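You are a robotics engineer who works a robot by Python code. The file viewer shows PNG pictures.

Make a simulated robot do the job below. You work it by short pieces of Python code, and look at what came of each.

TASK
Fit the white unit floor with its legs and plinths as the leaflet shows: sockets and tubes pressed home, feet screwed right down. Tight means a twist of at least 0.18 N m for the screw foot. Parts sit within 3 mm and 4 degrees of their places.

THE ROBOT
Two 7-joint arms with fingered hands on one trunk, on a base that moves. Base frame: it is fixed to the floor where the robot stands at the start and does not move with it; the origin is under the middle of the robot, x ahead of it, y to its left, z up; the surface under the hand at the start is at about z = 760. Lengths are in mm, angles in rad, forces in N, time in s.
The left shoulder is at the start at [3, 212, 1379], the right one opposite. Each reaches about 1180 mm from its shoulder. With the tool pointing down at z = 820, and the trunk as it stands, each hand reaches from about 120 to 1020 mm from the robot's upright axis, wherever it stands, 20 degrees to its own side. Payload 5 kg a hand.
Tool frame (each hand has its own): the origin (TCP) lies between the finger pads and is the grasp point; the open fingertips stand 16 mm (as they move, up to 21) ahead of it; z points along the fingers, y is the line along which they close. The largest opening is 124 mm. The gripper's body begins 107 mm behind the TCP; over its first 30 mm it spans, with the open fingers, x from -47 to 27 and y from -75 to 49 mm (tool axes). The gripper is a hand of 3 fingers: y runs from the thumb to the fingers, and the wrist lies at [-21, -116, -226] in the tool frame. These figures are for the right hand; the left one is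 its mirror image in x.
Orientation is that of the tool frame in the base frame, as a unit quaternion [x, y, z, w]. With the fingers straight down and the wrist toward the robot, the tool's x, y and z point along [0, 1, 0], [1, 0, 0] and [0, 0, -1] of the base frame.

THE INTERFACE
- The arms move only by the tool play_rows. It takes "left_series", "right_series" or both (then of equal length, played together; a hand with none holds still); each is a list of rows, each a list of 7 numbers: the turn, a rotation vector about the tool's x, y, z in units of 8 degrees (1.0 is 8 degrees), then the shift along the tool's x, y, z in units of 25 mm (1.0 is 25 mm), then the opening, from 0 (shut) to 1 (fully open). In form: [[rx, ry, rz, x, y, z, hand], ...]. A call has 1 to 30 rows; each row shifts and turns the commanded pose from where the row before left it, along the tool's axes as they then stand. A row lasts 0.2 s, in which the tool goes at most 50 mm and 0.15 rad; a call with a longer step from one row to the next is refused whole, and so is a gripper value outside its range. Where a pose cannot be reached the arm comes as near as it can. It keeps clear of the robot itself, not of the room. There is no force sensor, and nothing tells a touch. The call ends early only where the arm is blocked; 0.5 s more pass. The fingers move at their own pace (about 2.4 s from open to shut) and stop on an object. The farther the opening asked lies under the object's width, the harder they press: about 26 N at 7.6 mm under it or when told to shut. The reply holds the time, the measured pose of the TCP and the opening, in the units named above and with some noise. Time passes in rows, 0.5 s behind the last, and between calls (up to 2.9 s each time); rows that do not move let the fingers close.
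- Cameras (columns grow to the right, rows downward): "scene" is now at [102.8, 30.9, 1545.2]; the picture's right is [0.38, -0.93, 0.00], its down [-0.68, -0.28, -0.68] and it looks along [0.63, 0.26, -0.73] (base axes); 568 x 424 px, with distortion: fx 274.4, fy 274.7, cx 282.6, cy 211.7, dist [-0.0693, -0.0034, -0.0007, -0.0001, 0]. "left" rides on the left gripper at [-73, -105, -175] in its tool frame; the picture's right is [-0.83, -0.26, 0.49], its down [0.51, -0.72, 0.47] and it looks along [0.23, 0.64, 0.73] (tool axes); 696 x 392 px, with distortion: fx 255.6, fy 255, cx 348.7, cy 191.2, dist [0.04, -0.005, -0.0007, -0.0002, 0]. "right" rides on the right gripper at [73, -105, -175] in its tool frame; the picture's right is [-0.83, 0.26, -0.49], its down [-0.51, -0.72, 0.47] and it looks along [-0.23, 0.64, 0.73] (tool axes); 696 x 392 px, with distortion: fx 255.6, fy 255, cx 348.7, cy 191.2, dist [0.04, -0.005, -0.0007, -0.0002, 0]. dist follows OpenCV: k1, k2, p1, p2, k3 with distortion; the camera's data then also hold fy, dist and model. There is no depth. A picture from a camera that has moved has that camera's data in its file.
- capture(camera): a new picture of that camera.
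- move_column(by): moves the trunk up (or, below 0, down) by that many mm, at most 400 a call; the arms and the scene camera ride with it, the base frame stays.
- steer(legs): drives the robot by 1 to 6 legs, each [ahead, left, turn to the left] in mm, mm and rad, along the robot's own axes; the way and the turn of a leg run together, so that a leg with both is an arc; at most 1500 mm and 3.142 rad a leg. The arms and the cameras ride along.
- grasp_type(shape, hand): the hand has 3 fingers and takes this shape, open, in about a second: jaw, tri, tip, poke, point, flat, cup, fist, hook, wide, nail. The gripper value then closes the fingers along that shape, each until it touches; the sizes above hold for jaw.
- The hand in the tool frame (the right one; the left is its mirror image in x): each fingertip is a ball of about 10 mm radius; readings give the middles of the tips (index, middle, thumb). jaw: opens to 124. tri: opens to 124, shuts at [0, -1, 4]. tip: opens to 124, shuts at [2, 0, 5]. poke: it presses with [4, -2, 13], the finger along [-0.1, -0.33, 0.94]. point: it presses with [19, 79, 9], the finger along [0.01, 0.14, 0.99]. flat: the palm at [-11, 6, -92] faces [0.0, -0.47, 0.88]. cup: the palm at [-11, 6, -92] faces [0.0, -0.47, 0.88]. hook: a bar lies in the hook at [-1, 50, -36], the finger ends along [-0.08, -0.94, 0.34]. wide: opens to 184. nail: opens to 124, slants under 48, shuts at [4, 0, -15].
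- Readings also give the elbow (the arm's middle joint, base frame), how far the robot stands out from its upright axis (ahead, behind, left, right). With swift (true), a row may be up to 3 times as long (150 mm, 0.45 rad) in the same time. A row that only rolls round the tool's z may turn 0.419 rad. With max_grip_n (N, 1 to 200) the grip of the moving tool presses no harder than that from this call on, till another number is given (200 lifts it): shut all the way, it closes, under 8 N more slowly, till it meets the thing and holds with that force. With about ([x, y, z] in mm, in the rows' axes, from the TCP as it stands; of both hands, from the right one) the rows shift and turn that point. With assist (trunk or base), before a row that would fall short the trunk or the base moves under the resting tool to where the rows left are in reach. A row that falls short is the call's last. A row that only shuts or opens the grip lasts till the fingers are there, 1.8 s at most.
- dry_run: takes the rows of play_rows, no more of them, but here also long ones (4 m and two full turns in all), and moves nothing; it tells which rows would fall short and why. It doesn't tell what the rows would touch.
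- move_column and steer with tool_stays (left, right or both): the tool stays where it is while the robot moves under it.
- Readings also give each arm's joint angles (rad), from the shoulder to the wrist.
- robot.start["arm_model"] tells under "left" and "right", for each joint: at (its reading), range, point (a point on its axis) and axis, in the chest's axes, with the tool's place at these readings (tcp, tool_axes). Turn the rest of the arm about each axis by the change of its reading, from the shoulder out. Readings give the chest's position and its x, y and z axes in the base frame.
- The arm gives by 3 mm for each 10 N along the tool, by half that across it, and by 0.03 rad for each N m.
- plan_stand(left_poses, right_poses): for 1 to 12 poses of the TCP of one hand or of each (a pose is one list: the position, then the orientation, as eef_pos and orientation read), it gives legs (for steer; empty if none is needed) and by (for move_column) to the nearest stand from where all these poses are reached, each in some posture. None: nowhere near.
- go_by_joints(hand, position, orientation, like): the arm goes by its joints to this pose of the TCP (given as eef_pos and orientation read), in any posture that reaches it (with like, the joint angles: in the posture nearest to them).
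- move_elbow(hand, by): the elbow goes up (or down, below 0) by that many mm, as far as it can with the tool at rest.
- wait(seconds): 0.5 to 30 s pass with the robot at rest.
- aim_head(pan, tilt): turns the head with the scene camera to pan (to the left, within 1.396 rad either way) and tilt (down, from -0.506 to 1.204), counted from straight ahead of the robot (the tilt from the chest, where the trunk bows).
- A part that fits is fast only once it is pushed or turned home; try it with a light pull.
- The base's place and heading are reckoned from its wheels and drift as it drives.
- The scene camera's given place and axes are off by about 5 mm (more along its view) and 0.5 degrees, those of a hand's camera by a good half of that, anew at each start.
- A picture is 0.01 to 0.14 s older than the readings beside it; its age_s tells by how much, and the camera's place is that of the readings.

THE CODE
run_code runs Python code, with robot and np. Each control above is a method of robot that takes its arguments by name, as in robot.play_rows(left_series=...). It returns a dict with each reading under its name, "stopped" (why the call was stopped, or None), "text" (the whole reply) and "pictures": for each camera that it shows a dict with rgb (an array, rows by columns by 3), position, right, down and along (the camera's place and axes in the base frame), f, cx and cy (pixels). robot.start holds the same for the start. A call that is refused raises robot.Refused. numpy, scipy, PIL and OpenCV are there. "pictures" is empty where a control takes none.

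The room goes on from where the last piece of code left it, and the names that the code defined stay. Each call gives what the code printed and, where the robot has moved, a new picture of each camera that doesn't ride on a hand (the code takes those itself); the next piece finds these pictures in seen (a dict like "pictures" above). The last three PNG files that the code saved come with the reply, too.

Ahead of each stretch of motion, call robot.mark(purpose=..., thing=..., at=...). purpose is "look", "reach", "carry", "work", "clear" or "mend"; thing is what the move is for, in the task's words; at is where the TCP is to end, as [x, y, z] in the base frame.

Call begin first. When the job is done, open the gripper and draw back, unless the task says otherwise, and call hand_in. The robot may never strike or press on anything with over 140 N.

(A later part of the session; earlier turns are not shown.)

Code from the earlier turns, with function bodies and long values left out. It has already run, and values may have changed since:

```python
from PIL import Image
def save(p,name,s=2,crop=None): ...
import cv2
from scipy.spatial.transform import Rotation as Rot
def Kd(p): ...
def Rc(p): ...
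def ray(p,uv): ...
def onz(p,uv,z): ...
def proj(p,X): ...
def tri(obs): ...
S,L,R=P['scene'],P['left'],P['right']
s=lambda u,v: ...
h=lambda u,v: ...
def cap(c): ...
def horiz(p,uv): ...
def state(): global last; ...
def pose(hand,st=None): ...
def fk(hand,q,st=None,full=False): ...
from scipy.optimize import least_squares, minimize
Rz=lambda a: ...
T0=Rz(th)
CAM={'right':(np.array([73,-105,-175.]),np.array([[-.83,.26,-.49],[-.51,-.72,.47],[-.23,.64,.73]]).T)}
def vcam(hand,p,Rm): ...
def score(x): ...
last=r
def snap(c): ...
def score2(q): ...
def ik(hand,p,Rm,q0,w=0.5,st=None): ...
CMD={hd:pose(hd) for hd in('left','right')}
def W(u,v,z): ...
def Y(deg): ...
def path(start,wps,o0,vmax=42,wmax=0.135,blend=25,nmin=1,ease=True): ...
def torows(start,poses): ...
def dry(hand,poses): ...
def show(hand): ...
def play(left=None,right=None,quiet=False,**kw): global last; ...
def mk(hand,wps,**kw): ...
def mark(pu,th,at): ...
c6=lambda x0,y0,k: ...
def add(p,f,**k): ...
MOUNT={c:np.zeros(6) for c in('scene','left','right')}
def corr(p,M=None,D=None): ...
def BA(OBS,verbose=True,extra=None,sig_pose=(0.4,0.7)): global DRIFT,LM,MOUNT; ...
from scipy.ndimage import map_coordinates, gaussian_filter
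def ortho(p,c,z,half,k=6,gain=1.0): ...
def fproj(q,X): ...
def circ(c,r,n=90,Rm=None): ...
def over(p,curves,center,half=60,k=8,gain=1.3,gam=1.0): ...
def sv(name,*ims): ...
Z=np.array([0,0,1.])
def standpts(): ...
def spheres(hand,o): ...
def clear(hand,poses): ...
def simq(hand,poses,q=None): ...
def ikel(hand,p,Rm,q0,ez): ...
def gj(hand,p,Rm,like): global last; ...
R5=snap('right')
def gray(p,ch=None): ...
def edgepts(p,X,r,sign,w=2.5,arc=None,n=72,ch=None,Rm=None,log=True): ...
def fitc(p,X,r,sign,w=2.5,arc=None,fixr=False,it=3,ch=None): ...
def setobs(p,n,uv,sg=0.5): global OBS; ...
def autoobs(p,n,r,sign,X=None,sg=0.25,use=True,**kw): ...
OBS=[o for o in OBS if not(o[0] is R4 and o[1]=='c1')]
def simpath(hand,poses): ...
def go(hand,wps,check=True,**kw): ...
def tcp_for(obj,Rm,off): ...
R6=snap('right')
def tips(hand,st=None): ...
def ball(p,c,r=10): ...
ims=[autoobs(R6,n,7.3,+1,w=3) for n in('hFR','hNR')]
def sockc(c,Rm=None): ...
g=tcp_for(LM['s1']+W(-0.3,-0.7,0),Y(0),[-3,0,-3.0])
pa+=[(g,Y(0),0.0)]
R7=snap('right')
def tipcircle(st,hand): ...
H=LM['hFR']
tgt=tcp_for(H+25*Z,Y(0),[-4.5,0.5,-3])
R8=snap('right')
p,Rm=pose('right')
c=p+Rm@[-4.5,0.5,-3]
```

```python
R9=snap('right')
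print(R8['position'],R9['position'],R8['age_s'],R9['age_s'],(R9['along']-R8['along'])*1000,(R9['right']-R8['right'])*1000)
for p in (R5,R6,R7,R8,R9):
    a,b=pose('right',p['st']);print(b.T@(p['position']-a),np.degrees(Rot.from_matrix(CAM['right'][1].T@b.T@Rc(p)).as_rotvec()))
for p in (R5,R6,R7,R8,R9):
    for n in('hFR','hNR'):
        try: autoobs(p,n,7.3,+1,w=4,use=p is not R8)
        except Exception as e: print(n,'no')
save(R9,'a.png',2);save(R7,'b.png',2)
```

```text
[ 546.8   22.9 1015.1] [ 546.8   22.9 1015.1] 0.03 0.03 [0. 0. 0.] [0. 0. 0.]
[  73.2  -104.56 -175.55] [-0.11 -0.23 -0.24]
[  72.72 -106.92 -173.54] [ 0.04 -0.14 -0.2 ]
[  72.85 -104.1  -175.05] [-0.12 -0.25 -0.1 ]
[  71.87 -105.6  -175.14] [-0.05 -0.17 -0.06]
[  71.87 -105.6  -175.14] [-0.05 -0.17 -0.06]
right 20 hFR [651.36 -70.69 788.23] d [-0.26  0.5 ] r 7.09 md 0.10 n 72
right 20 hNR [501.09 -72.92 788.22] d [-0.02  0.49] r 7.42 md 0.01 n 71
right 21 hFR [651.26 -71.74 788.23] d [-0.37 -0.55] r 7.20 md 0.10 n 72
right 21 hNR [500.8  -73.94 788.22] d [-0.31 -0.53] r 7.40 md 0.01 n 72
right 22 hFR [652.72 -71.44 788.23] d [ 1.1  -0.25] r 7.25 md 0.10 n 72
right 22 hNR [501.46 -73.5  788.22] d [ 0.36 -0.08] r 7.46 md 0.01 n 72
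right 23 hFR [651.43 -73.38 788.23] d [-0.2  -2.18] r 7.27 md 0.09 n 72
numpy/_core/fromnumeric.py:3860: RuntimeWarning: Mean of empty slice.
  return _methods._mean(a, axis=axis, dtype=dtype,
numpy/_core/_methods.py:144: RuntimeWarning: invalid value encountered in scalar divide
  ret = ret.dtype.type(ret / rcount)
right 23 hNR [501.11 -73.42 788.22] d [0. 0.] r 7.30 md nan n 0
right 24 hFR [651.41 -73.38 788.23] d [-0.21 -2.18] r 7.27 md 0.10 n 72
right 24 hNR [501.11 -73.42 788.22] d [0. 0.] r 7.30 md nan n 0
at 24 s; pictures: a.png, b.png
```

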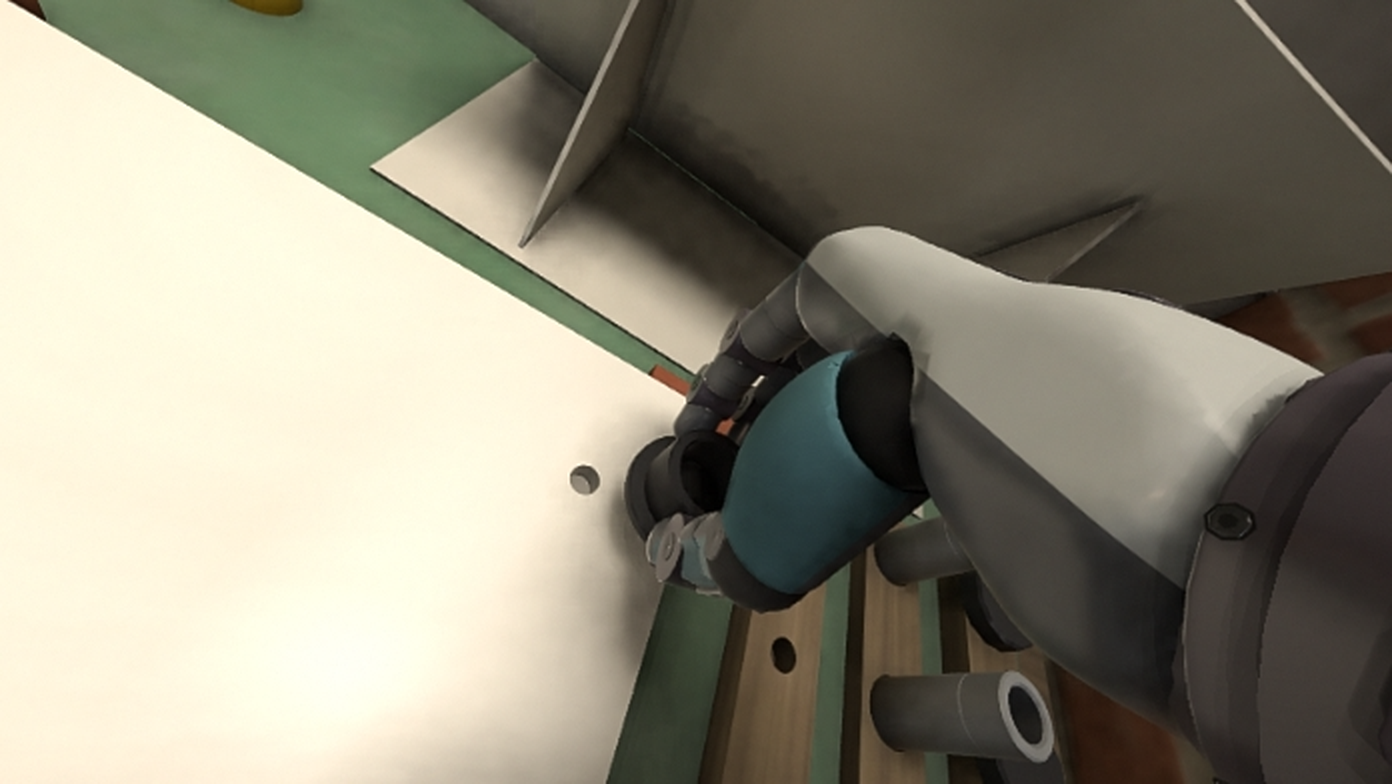

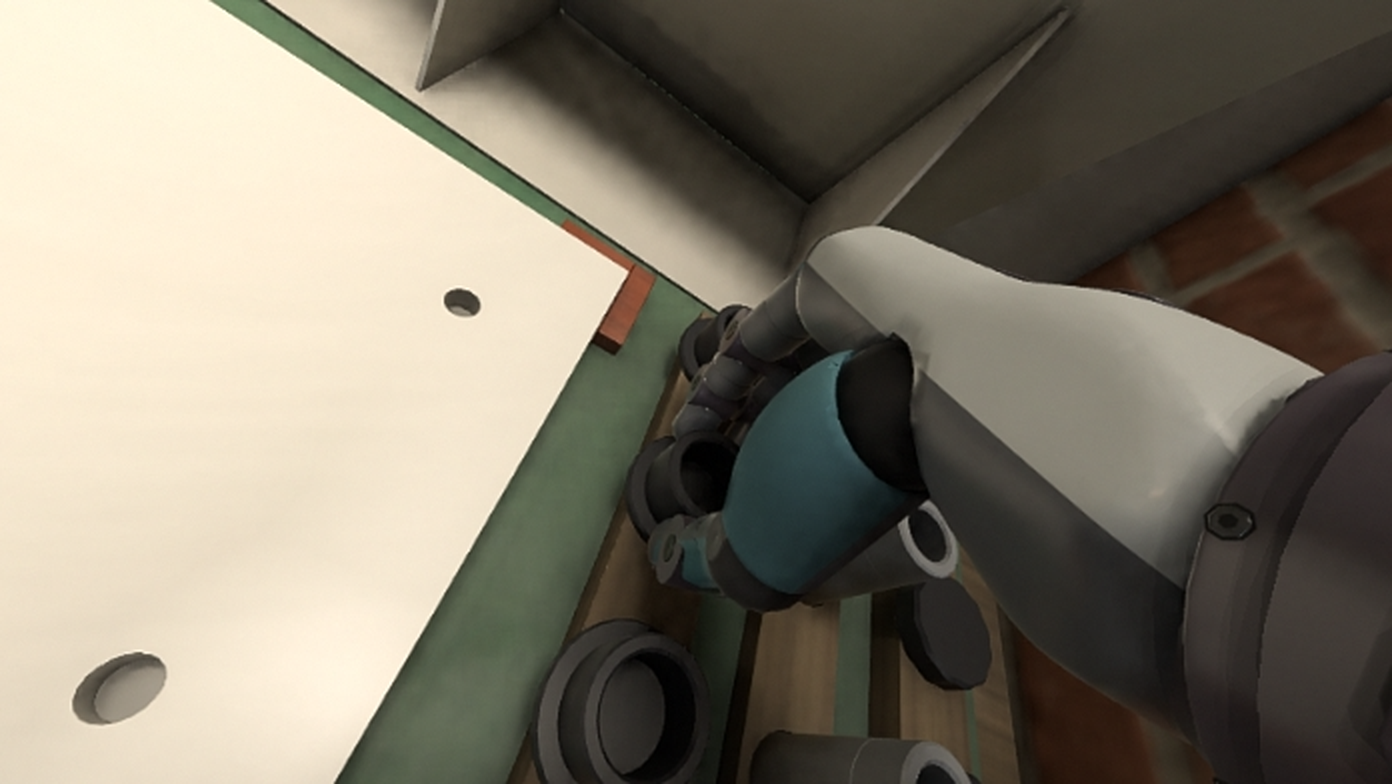

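```python
OBS=[o for o in OBS if not(o[0] is R9 and o[1]=='hNR')]
add(R7,h,cFR=(630,268)); add(R9,h,bNL=(370,167))
BA(OBS,sig_pose=(0.8,1.0),verbose=False);print(MOUNT['right'],{n:(LM[n]@T0).round(1) for n in('hFR','hNR','s1','s2','t2')})
def basis(a):
    a=a/np.linalg.norm(a);x=T0[:,0]-a*(a@T0[:,0]);x/=np.linalg.norm(x);return np.array([x,np.cross(a,x),a]).T
def samples(q,c,B,edges,solids,n=90):
    """edges: (r,z,side,sign) side: 'all','near','far'; solids: list of (ro,ri,z0,z1) for occlusion"""
    out=[];cam=(q['position']-c)@B
    for ei,(r,z,side,sg) in enumerate(edges):
        a=np.linspace(0,2*np.pi,max(24,int(n*r/20)),endpoint=False);d=np.stack([np.cos(a),np.sin(a),0*a],-1);X=d*r+[0,0,z]
        v=cam-X;v/=np.linalg.norm(v,axis=1)[:,None];fac=(v*d).sum(1)
        ok=np.ones(len(a),bool) if side=='all' else fac>0.12 if side=='near' else fac<-0.12 if side=='far' else fac<0.05
        t=np.arange(1.5,130,0.75);Q=X[:,None]+v[:,None]*t[None,:,None];rr=np.hypot(Q[...,0],Q[...,1])
        for ro,ri,z0,z1,mg in solids:
            m=mg*np.clip((t-4)/6,-0.2,1)[None]
            ok&=~((rr<ro+m)&(rr>ri-m)&(Q[...,2]>z0)&(Q[...,2]<z1-0.2)).any(1)
        for k in np.where(ok)[0]: out.append((ei,a[k]))
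    return np.array(out)
def epts(c,B,edges,sm):
    E=np.array([e[:2] for e in edges],float)[sm[:,0].astype(int)];a=sm[:,1]
    return c+np.stack([E[:,0]*np.cos(a),E[:,0]*np.sin(a),E[:,1]],-1)@B.T, np.stack([-np.sin(a),np.cos(a),0*a],-1)@B.T
def search(p,q,X,Tn,sg,w,mask,ch=None,thr=1.0):
    g=gray(p,ch); g=np.sqrt(np.maximum(g,0)+4)*20 if ch is None else g
    uv=fproj(q,X);t=fproj(q,X+Tn*.1)-uv;t/=np.linalg.norm(t,axis=1)[:,None];nn=np.stack([-t[:,1],t[:,0]],-1)
    sarr=np.arange(-w-1,w+1.001,0.1);pr=0
    for o in(-1,0,1):
        U=uv[:,None]+nn[:,None]*sarr[None,:,None]+t[:,None]*o*.8
        pr=pr+map_coordinates(g,[U[...,1],U[...,0]],order=3,mode='nearest')/3
    gr=gaussian_filter(pr,(0,3),order=(0,1))*10
    gr=np.where(sg[:,None]==0,np.abs(gr),gr*sg[:,None])
    k=(gr*np.exp(-.5*(sarr/(w*1.2))**2))[:,10:-10].argmax(1)+10;st=gr[np.arange(len(k)),k]
    ok=(k>10)&(k<len(sarr)-11)&(st>thr*3)&(uv[:,0]>4)&(uv[:,1]>4)&(uv[:,0]<g.shape[1]-5)&(uv[:,1]<g.shape[0]-5)
    if mask is not None:
        ok&=np.array([all(cv2.pointPolygonTest(m,(float(a),float(b)),True)<-1.5 for m in mask) for a,b in uv])
    return uv+nn*sarr[k][:,None],nn,ok
def fitmodel(views,model,d0,dsig,psig,ws=(3,2,1.5,1.2),show=True,ch=None,k=8,gain=1.5):
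    """views: list of (p,c0,mask[,axis]); model(d)->(edges,solids); psig: sigma of [du,dv,dz,tilt_u,tilt_v(deg)]"""
    nv=len(views);d0=np.array(d0,float);x=np.r_[d0,np.zeros(5*nv)];nd=len(d0)
    qs=[corr(v[0]) for v in views]
    def ps(x,i):
        y=x[nd+5*i:nd+5*i+5];a0=views[i][3] if len(views[i])>3 else Z
        return views[i][1]+T0@y[:3],basis(a0+T0@np.r_[np.radians(y[3:]),0])
    for w in ws:
        data=[];edges,solids=model(x[:nd])
        for i,v in enumerate(views):
            c,B=ps(x,i);sm=samples(qs[i],c,B,edges,solids);X,Tn=epts(c,B,edges,sm)
            m,nn,ok=search(v[0],qs[i],X,Tn,np.array([edges[int(e)][3] for e in sm[:,0]]),w,v[2],ch);data.append((sm[ok],m[ok],nn[ok]))
        def f(x,det=False):
            edges,_=model(x[:nd]);r=[]
            for i in range(nv):
                c,B=ps(x,i);sm,m,nn=data[i];e=((fproj(qs[i],epts(c,B,edges,sm)[0])-m)*nn).sum(1)
                r.append(e if det else np.sign(e)*np.sqrt(np.log1p((e/0.4)**2)))
            if det: return r
            return np.concatenate(r+[(x[:nd]-d0)/dsig,(x[nd:].reshape(-1,5)/psig).ravel()])
        o=least_squares(f,x);x=o.x
    res=[];ims=[];R_=f(x,True);sd=np.sqrt(np.diag(np.linalg.inv(o.jac.T@o.jac)))
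    if np.max(dsig)>0.01: print('dims',x[:nd],sd[:nd])
    edges,_=model(x[:nd])
    for i,v in enumerate(views):
        c,B=ps(x,i);res.append((c,B[:,2]))
        print('view',v[0].get('id'),'c',c@T0,'d',x[nd+5*i:nd+5*i+5],'+-',sd[nd+5*i:nd+5*i+5],'n',[int((data[i][0][:,0]==e).sum()) for e in range(len(edges))],'med',np.median(np.abs(R_[i])).round(2))
        if show:
            X=epts(c,B,edges,data[i][0])[0];good=np.abs(R_[i])<0.6;uv=fproj(qs[i],X);half=int(np.ptp(uv,axis=0).max()/2+14)
            ims.append(over(v[0],[X[~good] if (~good).any() else X[:1],X[good]],X.mean(0),half,max(3,int(k*38/half)),gain,0.55))
    return x[:nd],res,ims
# sign: + means brighter outward
def sockmodel(d):
    ro,ri,hh,rf,tf,dp=d
    return [(ri,0,'far',1),(ri,0,'near',0),(ro,0,'back',0),(ro,-hh,'near',1),(rf,-hh,'far',0),(rf,-hh-tf,'near',1),(ri,-dp,'far',-1)],[(ro,ri,-hh,0,1.5)]
P2=lambda pts:(np.array(pts,np.float32)+.5)/2-.5
m6=[P2([(640,560),(655,535),(690,535),(718,520),(725,470),(745,430),(900,340),(930,500),(780,625),(650,610)])]
m5=[P2([(610,640),(640,590),(700,535),(720,480),(900,340),(930,500),(720,680),(615,680)])]
d,res,ims=fitmodel([(R6,LM['s1'],m6),(R6,LM['s2'],m6),(R7,LM['s2'],m6),(R5,LM['s1'],m5),(R5,LM['s0'],m5)],sockmodel,[21.5,16.4,20,28,5,20],np.ones(6)*2,np.array([3,3,.01,.01,.01]),k=5)
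sv('a.png',*ims)
```

```text
[ 0.41  1.45 -2.89 -3.63  3.92 -2.01] {'hFR': array([652. , -71.9, 789.2]), 'hNR': array([502.2, -74. , 789.2]), 's1': array([ 618.6, -197.4,  816.3]), 's2': array([ 533.5, -198.5,  816.3]), 't2': array([ 534.5, -276.3,  857.1])}
dims [21.93 16.65 20.87 28.75  5.47 21.49] [0.04 0.02 0.18 0.06 0.28 0.11]
view 21 c [ 618.59 -197.63  816.28] d [-0.02 -0.22 -0.    0.   -0.  ] +- [0.06 0.06 0.01 0.01 0.01] n [27, 21, 28, 25, 9, 32, 26] med 0.19
view 21 c [ 533.33 -198.57  816.26] d [-0.21 -0.07 -0.   -0.    0.  ] +- [0.04 0.04 0.01 0.01 0.01] n [32, 25, 42, 26, 11, 27, 29] med 0.19
view 22 c [ 534.09 -198.87  816.26] d [ 0.54 -0.37  0.   -0.    0.  ] +- [0.04 0.03 0.01 0.01 0.01] n [31, 25, 40, 27, 10, 24, 30] med 0.11
view 20 c [ 618.87 -196.43  816.28] d [ 0.25  0.98  0.   -0.    0.  ] +- [0.07 0.07 0.01 0.01 0.01] n [33, 29, 48, 37, 9, 47, 27] med 0.11
view 20 c [ 704.2  -195.19  816.28] d [ 0.25  1.12  0.   -0.    0.  ] +- [0.08 0.08 0.01 0.01 0.01] n [34, 29, 52, 39, 16, 51, 24] med 0.1
at 24 s; pictures: a.png
```

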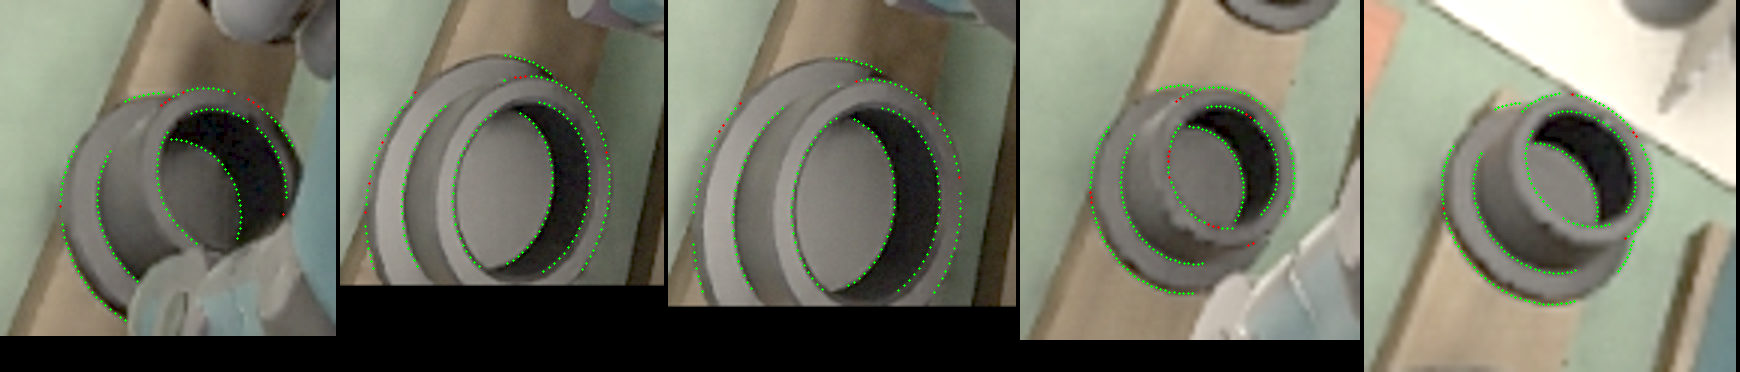

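```python
SD=np.array([21.9,16.6,21.0,28.7,5.4,21.4])
mS=[P2([(643,548),(660,518),(680,511),(692,520),(720,511),(725,490),(743,440),(900,340),(930,500),(770,612),(655,585)])]
def intool(p,c,a):
    q=corr(p);cm,M=CAM[p['cam']];Rt=Rc(p)@M.T;pt=p['position']-Rt@cm
    return Rt.T@(c-pt),Rt.T@a
p,Rm=pose('right');c=p+Rm@[-5,0.7,-3.5]
d,res,ims=fitmodel([(R7,LM['s1'],mS),(R9,c,mS)],sockmodel,SD,np.ones(6)*.001,np.array([3,3,.5,2,2]),k=10,gain=2)
sv('a.png',*ims)
for (c,a),p in zip(res,(R7,R9)): print(intool(p,c,a),'peg tip',(c-a*36)@T0)
X,r,md,n=fitc(R9,LM['hFR'],7.3,1,w=3);print(X@T0,r)
```

```text
view 22 c [ 619.71 -198.11  817.22] d [ 1.1  -0.7   0.95  2.41 -0.7 ] +- [0.24 0.13 0.38 0.24 0.29] n [16, 22, 24, 20, 10, 27, 17] med 0.11
view 24 c [ 653.29 -112.87  844.5 ] d [ 1.42  0.75  1.1   3.01 -0.69] +- [0.25 0.14 0.4  0.26 0.31] n [15, 22, 25, 17, 10, 28, 12] med 0.2
(array([-4.17,  1.61, -5.85]), array([-0.01,  0.04, -1.  ])) peg tip [ 618.2  -197.67  781.26]
(array([-4.09,  1.81, -5.72]), array([-0.01,  0.05, -1.  ])) peg tip [ 651.41 -112.44  808.55]
[651.64 -73.29 789.19] 7.2200503168633805
at 24 s; pictures: a.png
```

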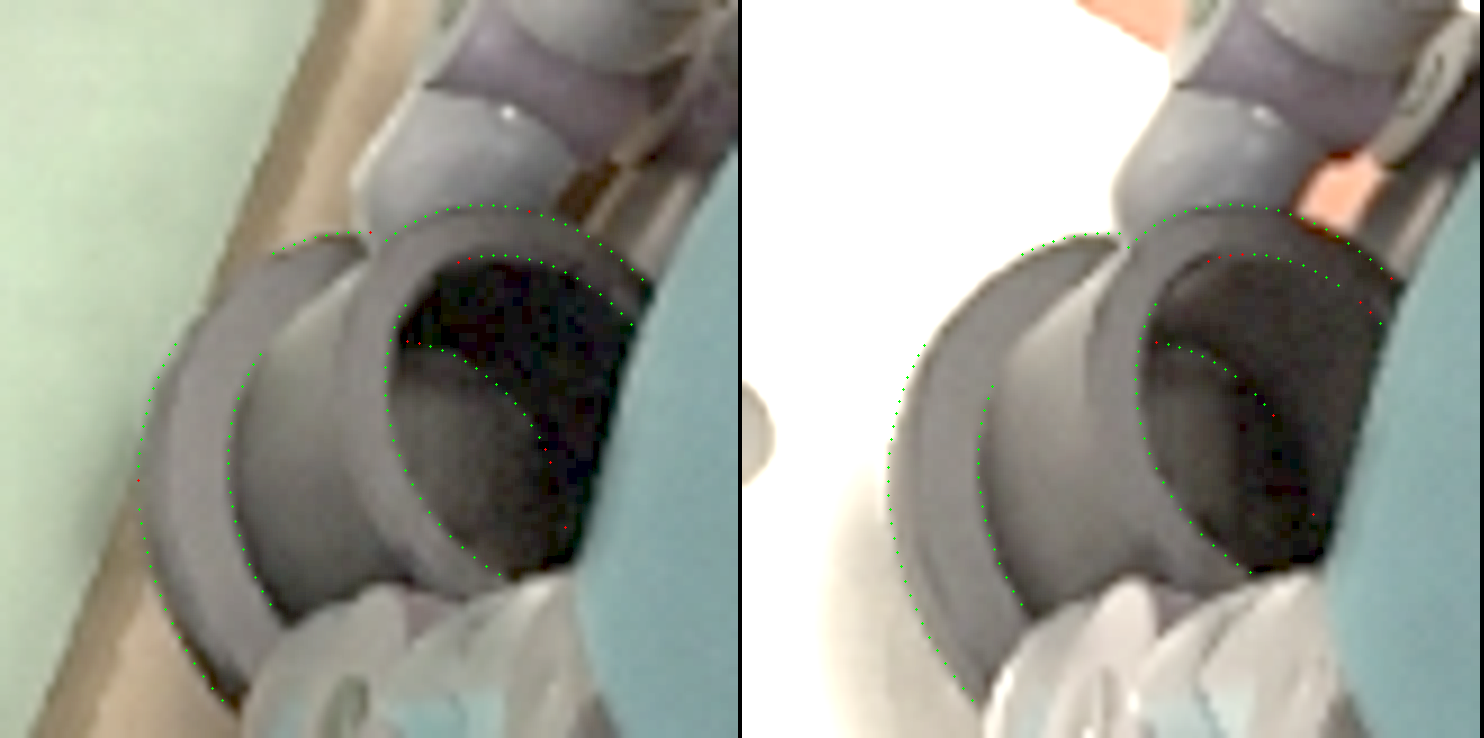

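```python
def align(hand,c,a,ctarget,base=None,yaw=0):
    """commanded pose that brings point c (axis a) of the held thing to ctarget, upright"""
    p,Rm=base or CMD[hand];rv=np.cross(a,Z);Q=Rz(yaw)@Rot.from_rotvec(rv/np.linalg.norm(rv)*np.arcsin(np.linalg.norm(rv))).as_matrix()
    return ctarget+Q@(p-c),Q@Rm
c,a=res[1];a=(a+res[0][1]);a/=np.linalg.norm(a)
tip=res[1][0]-res[1][1]*36
seat,Rs=align('right',tip,a,X-9.6*Z)
print(seat@T0)
mark("carry","socket",seat)
go('right',[(seat+16*Z,Rs,0)],vmax=18)
go('right',[(seat+4.5*Z,Rs,0)],vmax=4,check=False)
R10=snap('right')
d,res2,ims=fitmodel([(R10,X+31*Z,mS)],sockmodel,SD,np.ones(6)*.001,np.array([3,3,1.5,2,2]),k=10,gain=2)
print(intool(R10,*res2[0]),last['right_fingertips'])
sv('a.png',*ims)
```

```text
[649.87 -69.17 811.17]
sim: elbow v -209.0 -187.0 z 930.0 940.0 end elbow [ 108. -187.  930.] q [ 0.12  0.37 -0.12  1.98  0.2  -1.24  0.26] err 0.0 stand 116.0
right t 25.2 tcp [649.09 -67.66 828.7 ] err [-0.78  1.51  1.53] rot [-0.1  -0.01 -0.19] w 34.4 
   elbow [ 108.61 -184.78  932.2 ] q [0.119, 0.368, -0.119, 1.983, 0.197, -1.244, 0.264] chest [28.4, 197.3, 1380.5]  
right t 26.3 tcp [650.24 -69.09 818.7 ] err [0.38 0.08 3.03] rot [-0.03 -0.26 -0.1 ] w 34.5 
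   elbow [ 104.81 -188.3   930.4 ] q [0.115, 0.365, -0.122, 1.963, 0.192, -1.22, 0.262] chest [28.2, 197.1, 1382.6]  
view 25 c [655.16 -74.87 818.48] d [ 3.52 -1.58 -1.71  2.2  -1.99] +- [0.36 0.2  0.54 0.37 0.37] n [13, 22, 15, 18, 10, 29, 15] med 0.19
(array([-5.7 ,  3.8 , -1.66]), array([-0.05,  0.09, -1.  ])) [[9.2, 26.1, 5.2], [-16.7, 27.7, 4.0], [1.0, -27.4, 3.4]]
at 26 s; pictures: scene, a.png
```

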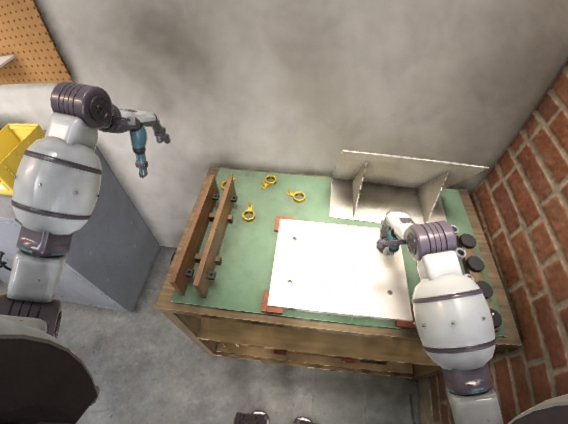

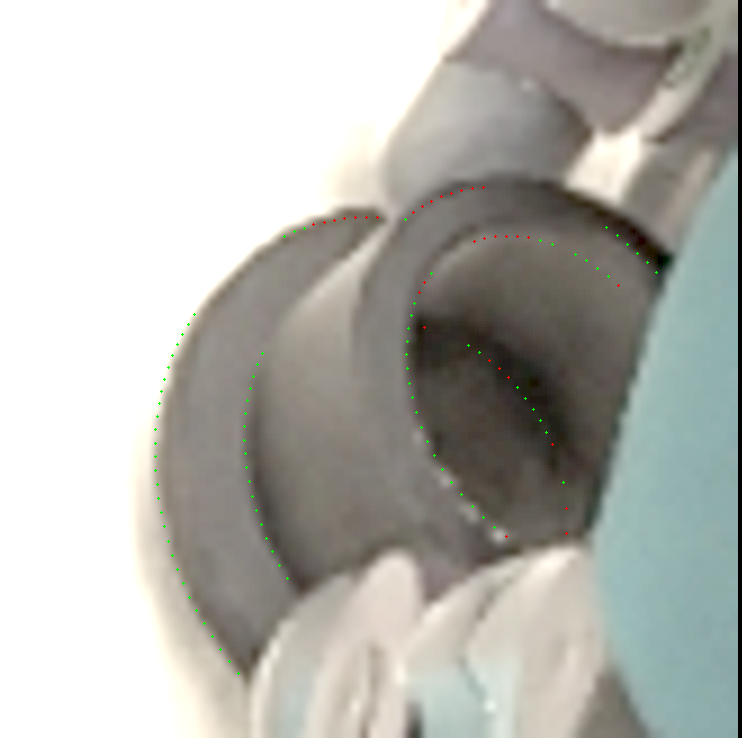

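```python
def fromtool(p,c,a):
    cm,M=CAM[p['cam']];Rt=Rc(p)@M.T;pt=p['position']-Rt@cm
    return pt+Rt@c,Rt@a
ct,at=intool(R9,*res[1]);c0,a0=fromtool(R10,ct,at);print(c0@T0,a0@T0)
Rr=[snap('right') for i in range(4)];R11=Rr[0];R11['rgb']=np.mean([r['rgb'] for r in Rr],0).astype(np.uint8)
allims=[]
for dz in(2,4,6):
    d,res2,ims=fitmodel([(R11,c0+dz*Z,mS,a0)],sockmodel,SD,np.ones(6)*.001,np.array([3,3,1.0,3,3]),k=8,gain=2)
    c,a=res2[0];print(intool(R11,c,a),'tip',(c-a*36)@T0,a@T0);allims+=ims
sv('a.png',*allims)
cr=lambda p,k=6,box=(290,190,390,300),g=1.5:np.clip(255*(np.array(Image.fromarray(p['rgb']).crop(box).resize(((box[2]-box[0])*k,(box[3]-box[1])*k),Image.BICUBIC))/255*g)**.6,0,255).astype(np.uint8)
sv('b.png',cr(R9,g=1),cr(R11,g=1))
```

```text
[652.98 -73.21 822.41] [-0.  0.  1.]
view 26 c [651.41 -72.38 825.26] d [-1.57  0.83  0.85  0.63  0.57] +- [0.33 0.16 0.48 0.3  0.31] n [2, 21, 25, 17, 9, 27, 1] med 0.1
(array([-3.31,  0.38, -8.65]), array([-0.  ,  0.06, -1.  ])) tip [651.03 -72.77 789.26] [0.01 0.01 1.  ]
view 26 c [650.97 -72.23 825.88] d [-2.01  0.98 -0.53  0.66  0.59] +- [0.34 0.16 0.48 0.3  0.29] n [2, 21, 25, 17, 9, 26, 1] med 0.11
(array([-3.16, -0.03, -9.3 ]), array([-0.  ,  0.06, -1.  ])) tip [650.57 -72.63 789.89] [0.01 0.01 1.  ]
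view 26 c [652.45 -70.37 829.16] d [-0.53  2.84  0.75 -3.6   1.14] +- [0.5  0.23 0.65 0.47 0.41] n [13, 16, 19, 8, 9, 12, 0] med 0.33
(array([ -1.34,   1.61, -12.52]), array([ 0.01, -0.01, -1.  ])) tip [654.72 -71.11 793.24] [-0.06  0.02  1.  ]
at 26 s; pictures: a.png, b.png
```

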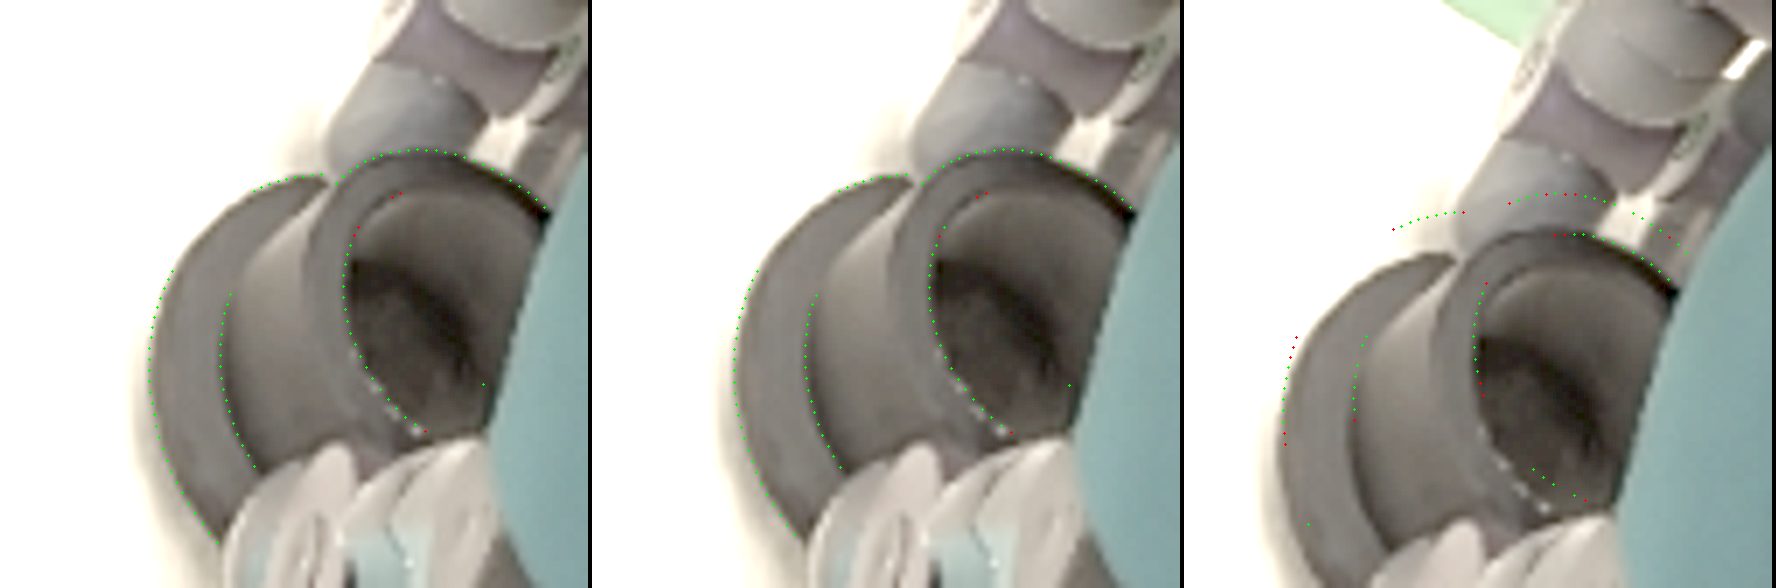

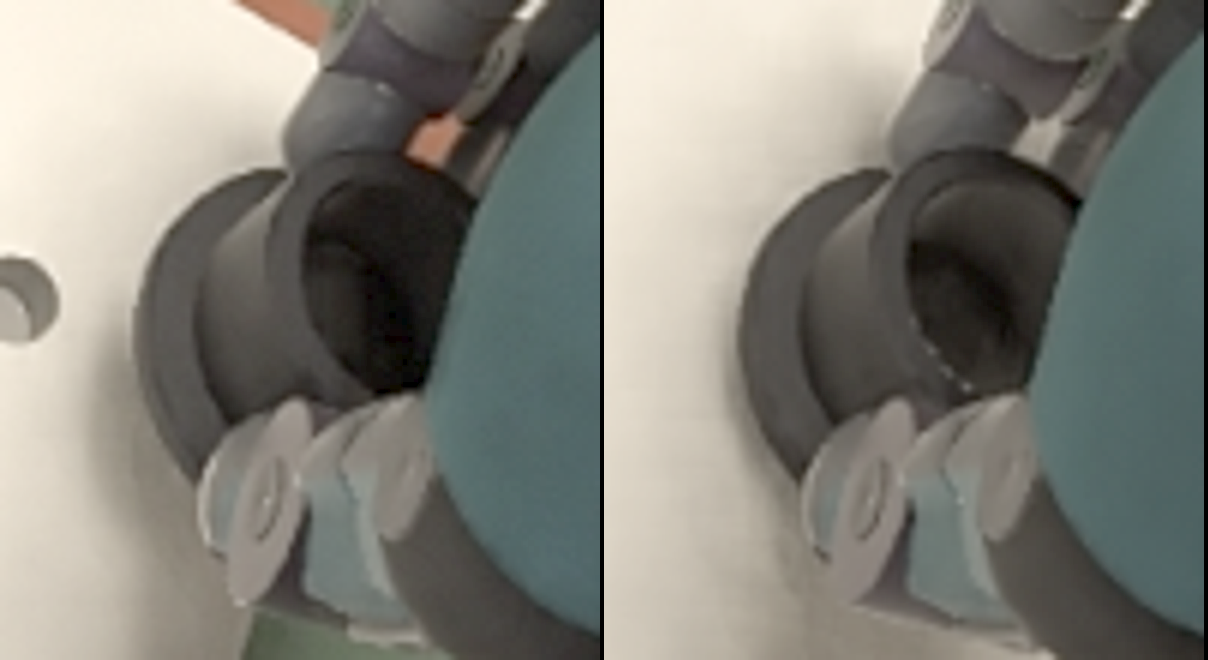

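```python
print(last['text'])
def holemodel(d):
    return [(d[0],0,'all',1),(d[0],-d[1],'far',-1)],[(40,d[0],-d[1]-5,0,0.7)]
d,r_,ims=fitmodel([(R9,X,None),(R7,LM['hNR'],None),(R6,LM['hNR'],None),(R7,LM['hFR'],None)],holemodel,[7.3,10],np.array([1,5]),np.array([3,3,.01,.01,.01]),k=5,gain=.8)
sv('a.png',*ims)
save(R11,'b.png',2)
```

```text
clock: 26.3
left_eef_pos: [640.2, 706.9, 1038.1]
left_orientation: [0.667, 0.745, 0.0, 0.0]
left_width: 123.6
left_shape: jaw
left_fingertips: [[-9.0, 71.0, 3.8], [16.8, 70.9, 5.4], [0.2, -71.6, 1.5]]
left_joint angles: [0.445, 0.653, 0.059, 1.897, 0.637, -1.55, 0.15]
left_elbow: [148.7, 718.4, 1031.7]
right_eef_pos: [653.9, 1.4, 818.7]
right_orientation: [0.668, 0.743, 0.015, 0.022]
right_width: 34.5
right_shape: jaw
right_fingertips: [[9.2, 26.1, 5.2], [-16.7, 27.7, 4.0], [1.0, -27.4, 3.4]]
right_joint angles: [0.115, 0.365, -0.122, 1.963, 0.192, -1.22, 0.262]
right_elbow: [124.5, -175.9, 930.4]
right joints allow a turn about the tool's z of: [2.443, -3.84]
trunk travel left (down, up): [-563.0, 0.0]
robot x, y, heading: [46.3, 202.7, 0.111]
stands out: [744.0, 260.0, 589.0, 458.0]
chest position: [28.2, 197.1, 1382.6]
chest axes: [[0.987, 0.1098, -0.1177], [-0.1106, 0.9939, -0.0002], [0.1169, 0.0132, 0.9931]]
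head pan, tilt: [0.122, 0.902]
dims [ 7.35 14.06] [0.02 0.18]
view 24 c [651.69 -73.31 789.19] d [ 0.05 -0.02 -0.    0.    0.  ] +- [0.09 0.09 0.01 0.01 0.01] n [33, 11] med 0.1
view 22 c [502.51 -74.08 789.17] d [ 0.31 -0.08  0.   -0.    0.  ] +- [0.04 0.04 0.01 0.01 0.01] n [33, 13] med 0.18
view 21 c [501.86 -74.47 789.17] d [-0.35 -0.47 -0.   -0.    0.  ] +- [0.04 0.04 0.01 0.01 0.01] n [33, 11] med 0.1
view 22 c [652.67 -72.   789.19] d [ 0.63 -0.11 -0.   -0.   -0.  ] +- [0.1  0.09 0.01 0.01 0.01] n [33, 8] med 0.11
at 26 s; pictures: a.png, b.png
```

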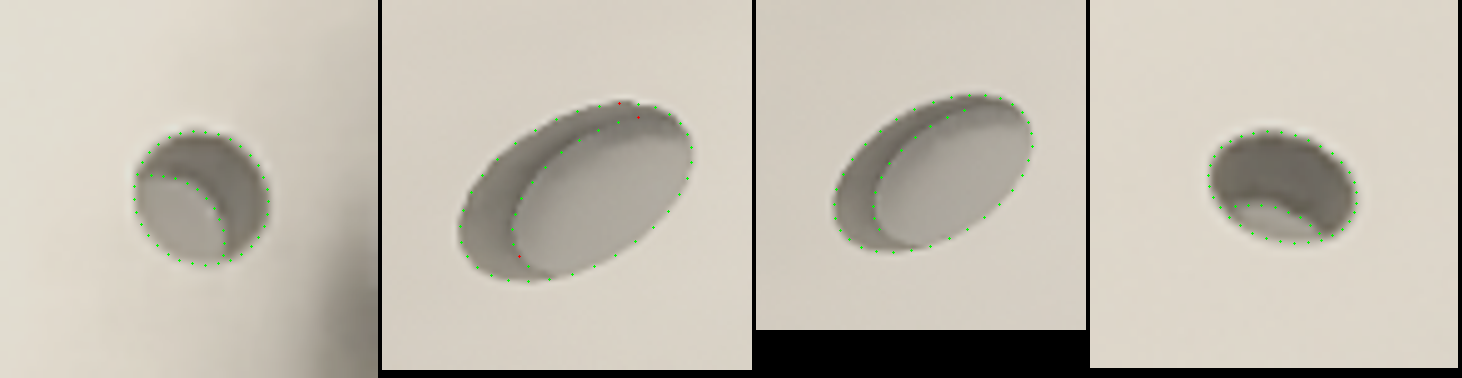

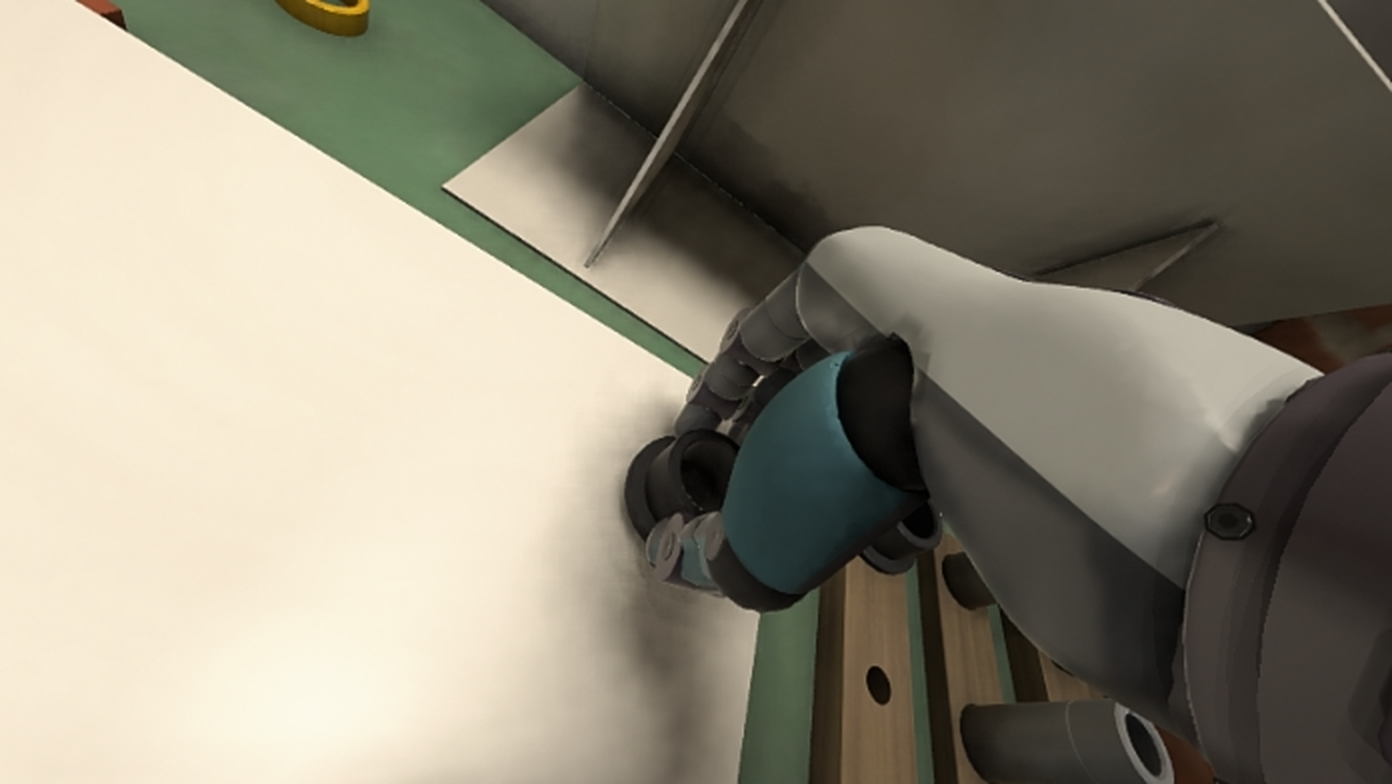

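```python
mark("work","socket",seat)
go('right',[(seat-8*Z,Rs,0)],vmax=3,check=False)
print('above seat',(pose('right')[0]-seat)@T0,last['right_fingertips'])
R12=snap('right')
sv('b.png',cr(R11,g=1),cr(R12,g=1))
```

```text
right t 27.8 tcp [650.68 -68.74 810.1 ] err [0.82 0.43 6.93] rot [ 0.05 -0.35 -0.18] w 35.2 
   elbow [ 100.43 -183.29  928.1 ] q [0.11, 0.361, -0.124, 1.95, 0.185, -1.199, 0.26] chest [27.8, 197.2, 1382.5]  
above seat [ 0.82  0.43 -1.07] [[9.2, 26.1, 5.2], [-16.7, 27.7, 4.0], [0.3, -27.9, 3.1]]
at 28 s; pictures: scene, b.png
```

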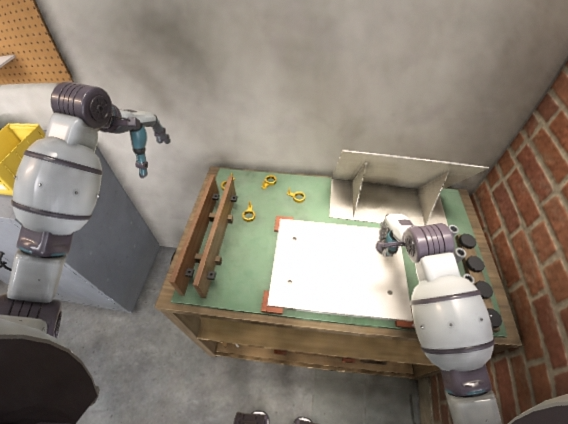

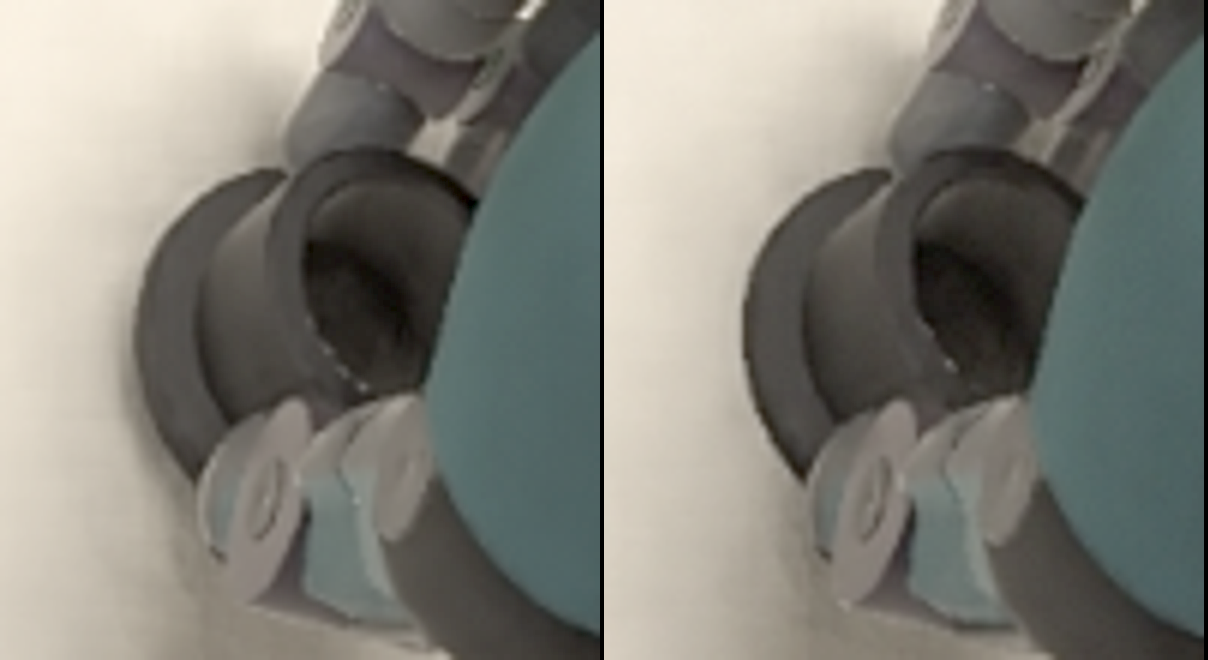

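```python
go('right',[(seat-14*Z,Rs,0)],vmax=3,check=False)
print('above seat',(pose('right')[0]-seat)@T0,last['right_fingertips'])
R13=snap('right')
go('right',[(seat+2*Z,Rs,0)],vmax=6,check=False)
print('above seat',(pose('right')[0]-seat)@T0,last['right_fingertips'])
R14=snap('right')
sv('b.png',cr(R12,g=1),cr(R13,g=1),cr(R14,g=1))
```

```text
right t 28.5 tcp [650.74 -68.24 808.7 ] err [ 0.87  0.93 11.53] rot [-0.04 -0.59 -0.26] w 36.3 
   elbow [ 105.27 -181.3   928.8 ] q [0.108, 0.36, -0.124, 1.946, 0.183, -1.19, 0.26] chest [27.4, 198.8, 1381.0]  
above seat [ 0.87  0.93 -2.47] [[7.7, 26.2, 4.7], [-16.7, 27.7, 4.0], [0.9, -27.3, 2.8]]
right t 29.8 tcp [650.03 -68.26 812.2 ] err [ 0.16  0.9  -0.97] rot [-0.1  -0.01 -0.19] w 35.4 
   elbow [ 105.03 -182.59  930.8 ] q [0.113, 0.361, -0.124, 1.955, 0.188, -1.211, 0.262] chest [28.9, 196.6, 1380.6]  
above seat [0.16 0.9  1.03] [[7.7, 26.2, 4.7], [-16.5, 27.6, 4.9], [-0.6, -27.5, 3.2]]
at 30 s; pictures: scene, b.png
```

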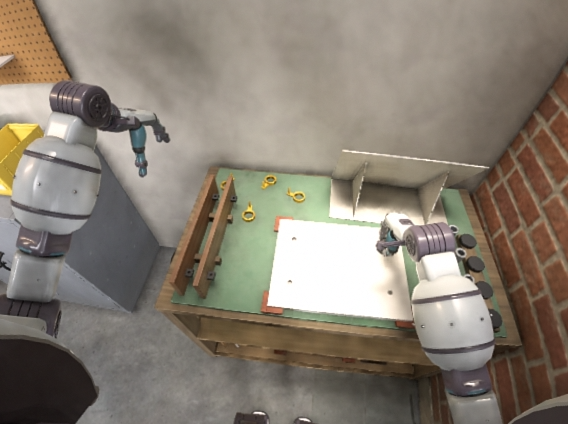

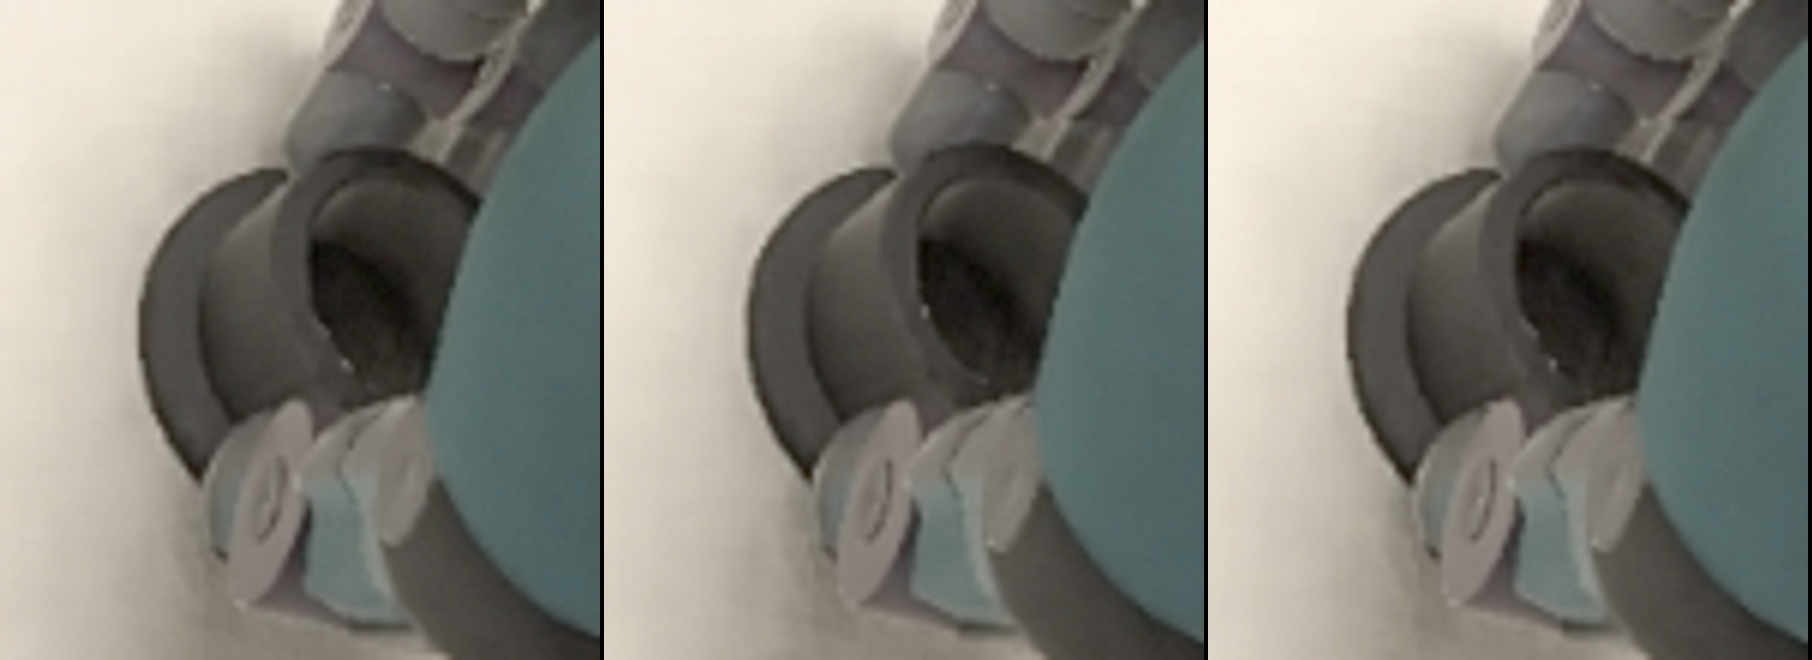

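```python
go('right',[(seat+5.5*Z,Rs,0)],vmax=3,check=False)
print('above seat',(pose('right')[0]-seat)@T0,last['right_fingertips'])
R15=snap('right')
sv('b.png',cr(R14,g=1),cr(R15,g=1))
def shift(p1,p2,box):
    a=gray(p1)[box[1]:box[3],box[0]:box[2]].astype(np.float32);b=gray(p2)[box[1]:box[3],box[0]:box[2]].astype(np.float32)
    w=np.eye(2,3,dtype=np.float32);cv2.findTransformECC(a,b,w,cv2.MOTION_TRANSLATION,(3,100,1e-5),None,3);return w[:,2]
for p in(R12,R13,R14,R15): print(p['id'],'socket',shift(R11,p,(308,222,350,255)),'strip hole',shift(R12,p,(425,325,455,360)),'stand',shift(R12,p,(205,75,250,110)))
```

```text
right t 30.6 tcp [650.39 -69.61 814.2 ] err [ 0.52 -0.44 -2.47] rot [-0.1  -0.01 -0.19] w 35.4 
   elbow [ 100.87 -186.66  928.3 ] q [0.113, 0.363, -0.122, 1.96, 0.19, -1.218, 0.262] chest [28.8, 196.5, 1380.7]  
above seat [ 0.52 -0.44  3.03] [[7.7, 26.2, 4.7], [-16.5, 27.6, 4.9], [-0.6, -27.5, 3.2]]
30 socket [ 1.12 -1.4 ] strip hole [-0. -0.] stand [0. 0.]
31 socket [ 1.75 -1.93] strip hole [ 1.04 -0.2 ] stand [ 0.17 -0.42]
32 socket [ 1.18 -1.27] strip hole [-1.71  0.41] stand [-0.14  1.16]
33 socket [ 1.24 -1.26] strip hole [-4.56 -0.02] stand [-0.52  2.61]
at 31 s; pictures: scene, b.png
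```

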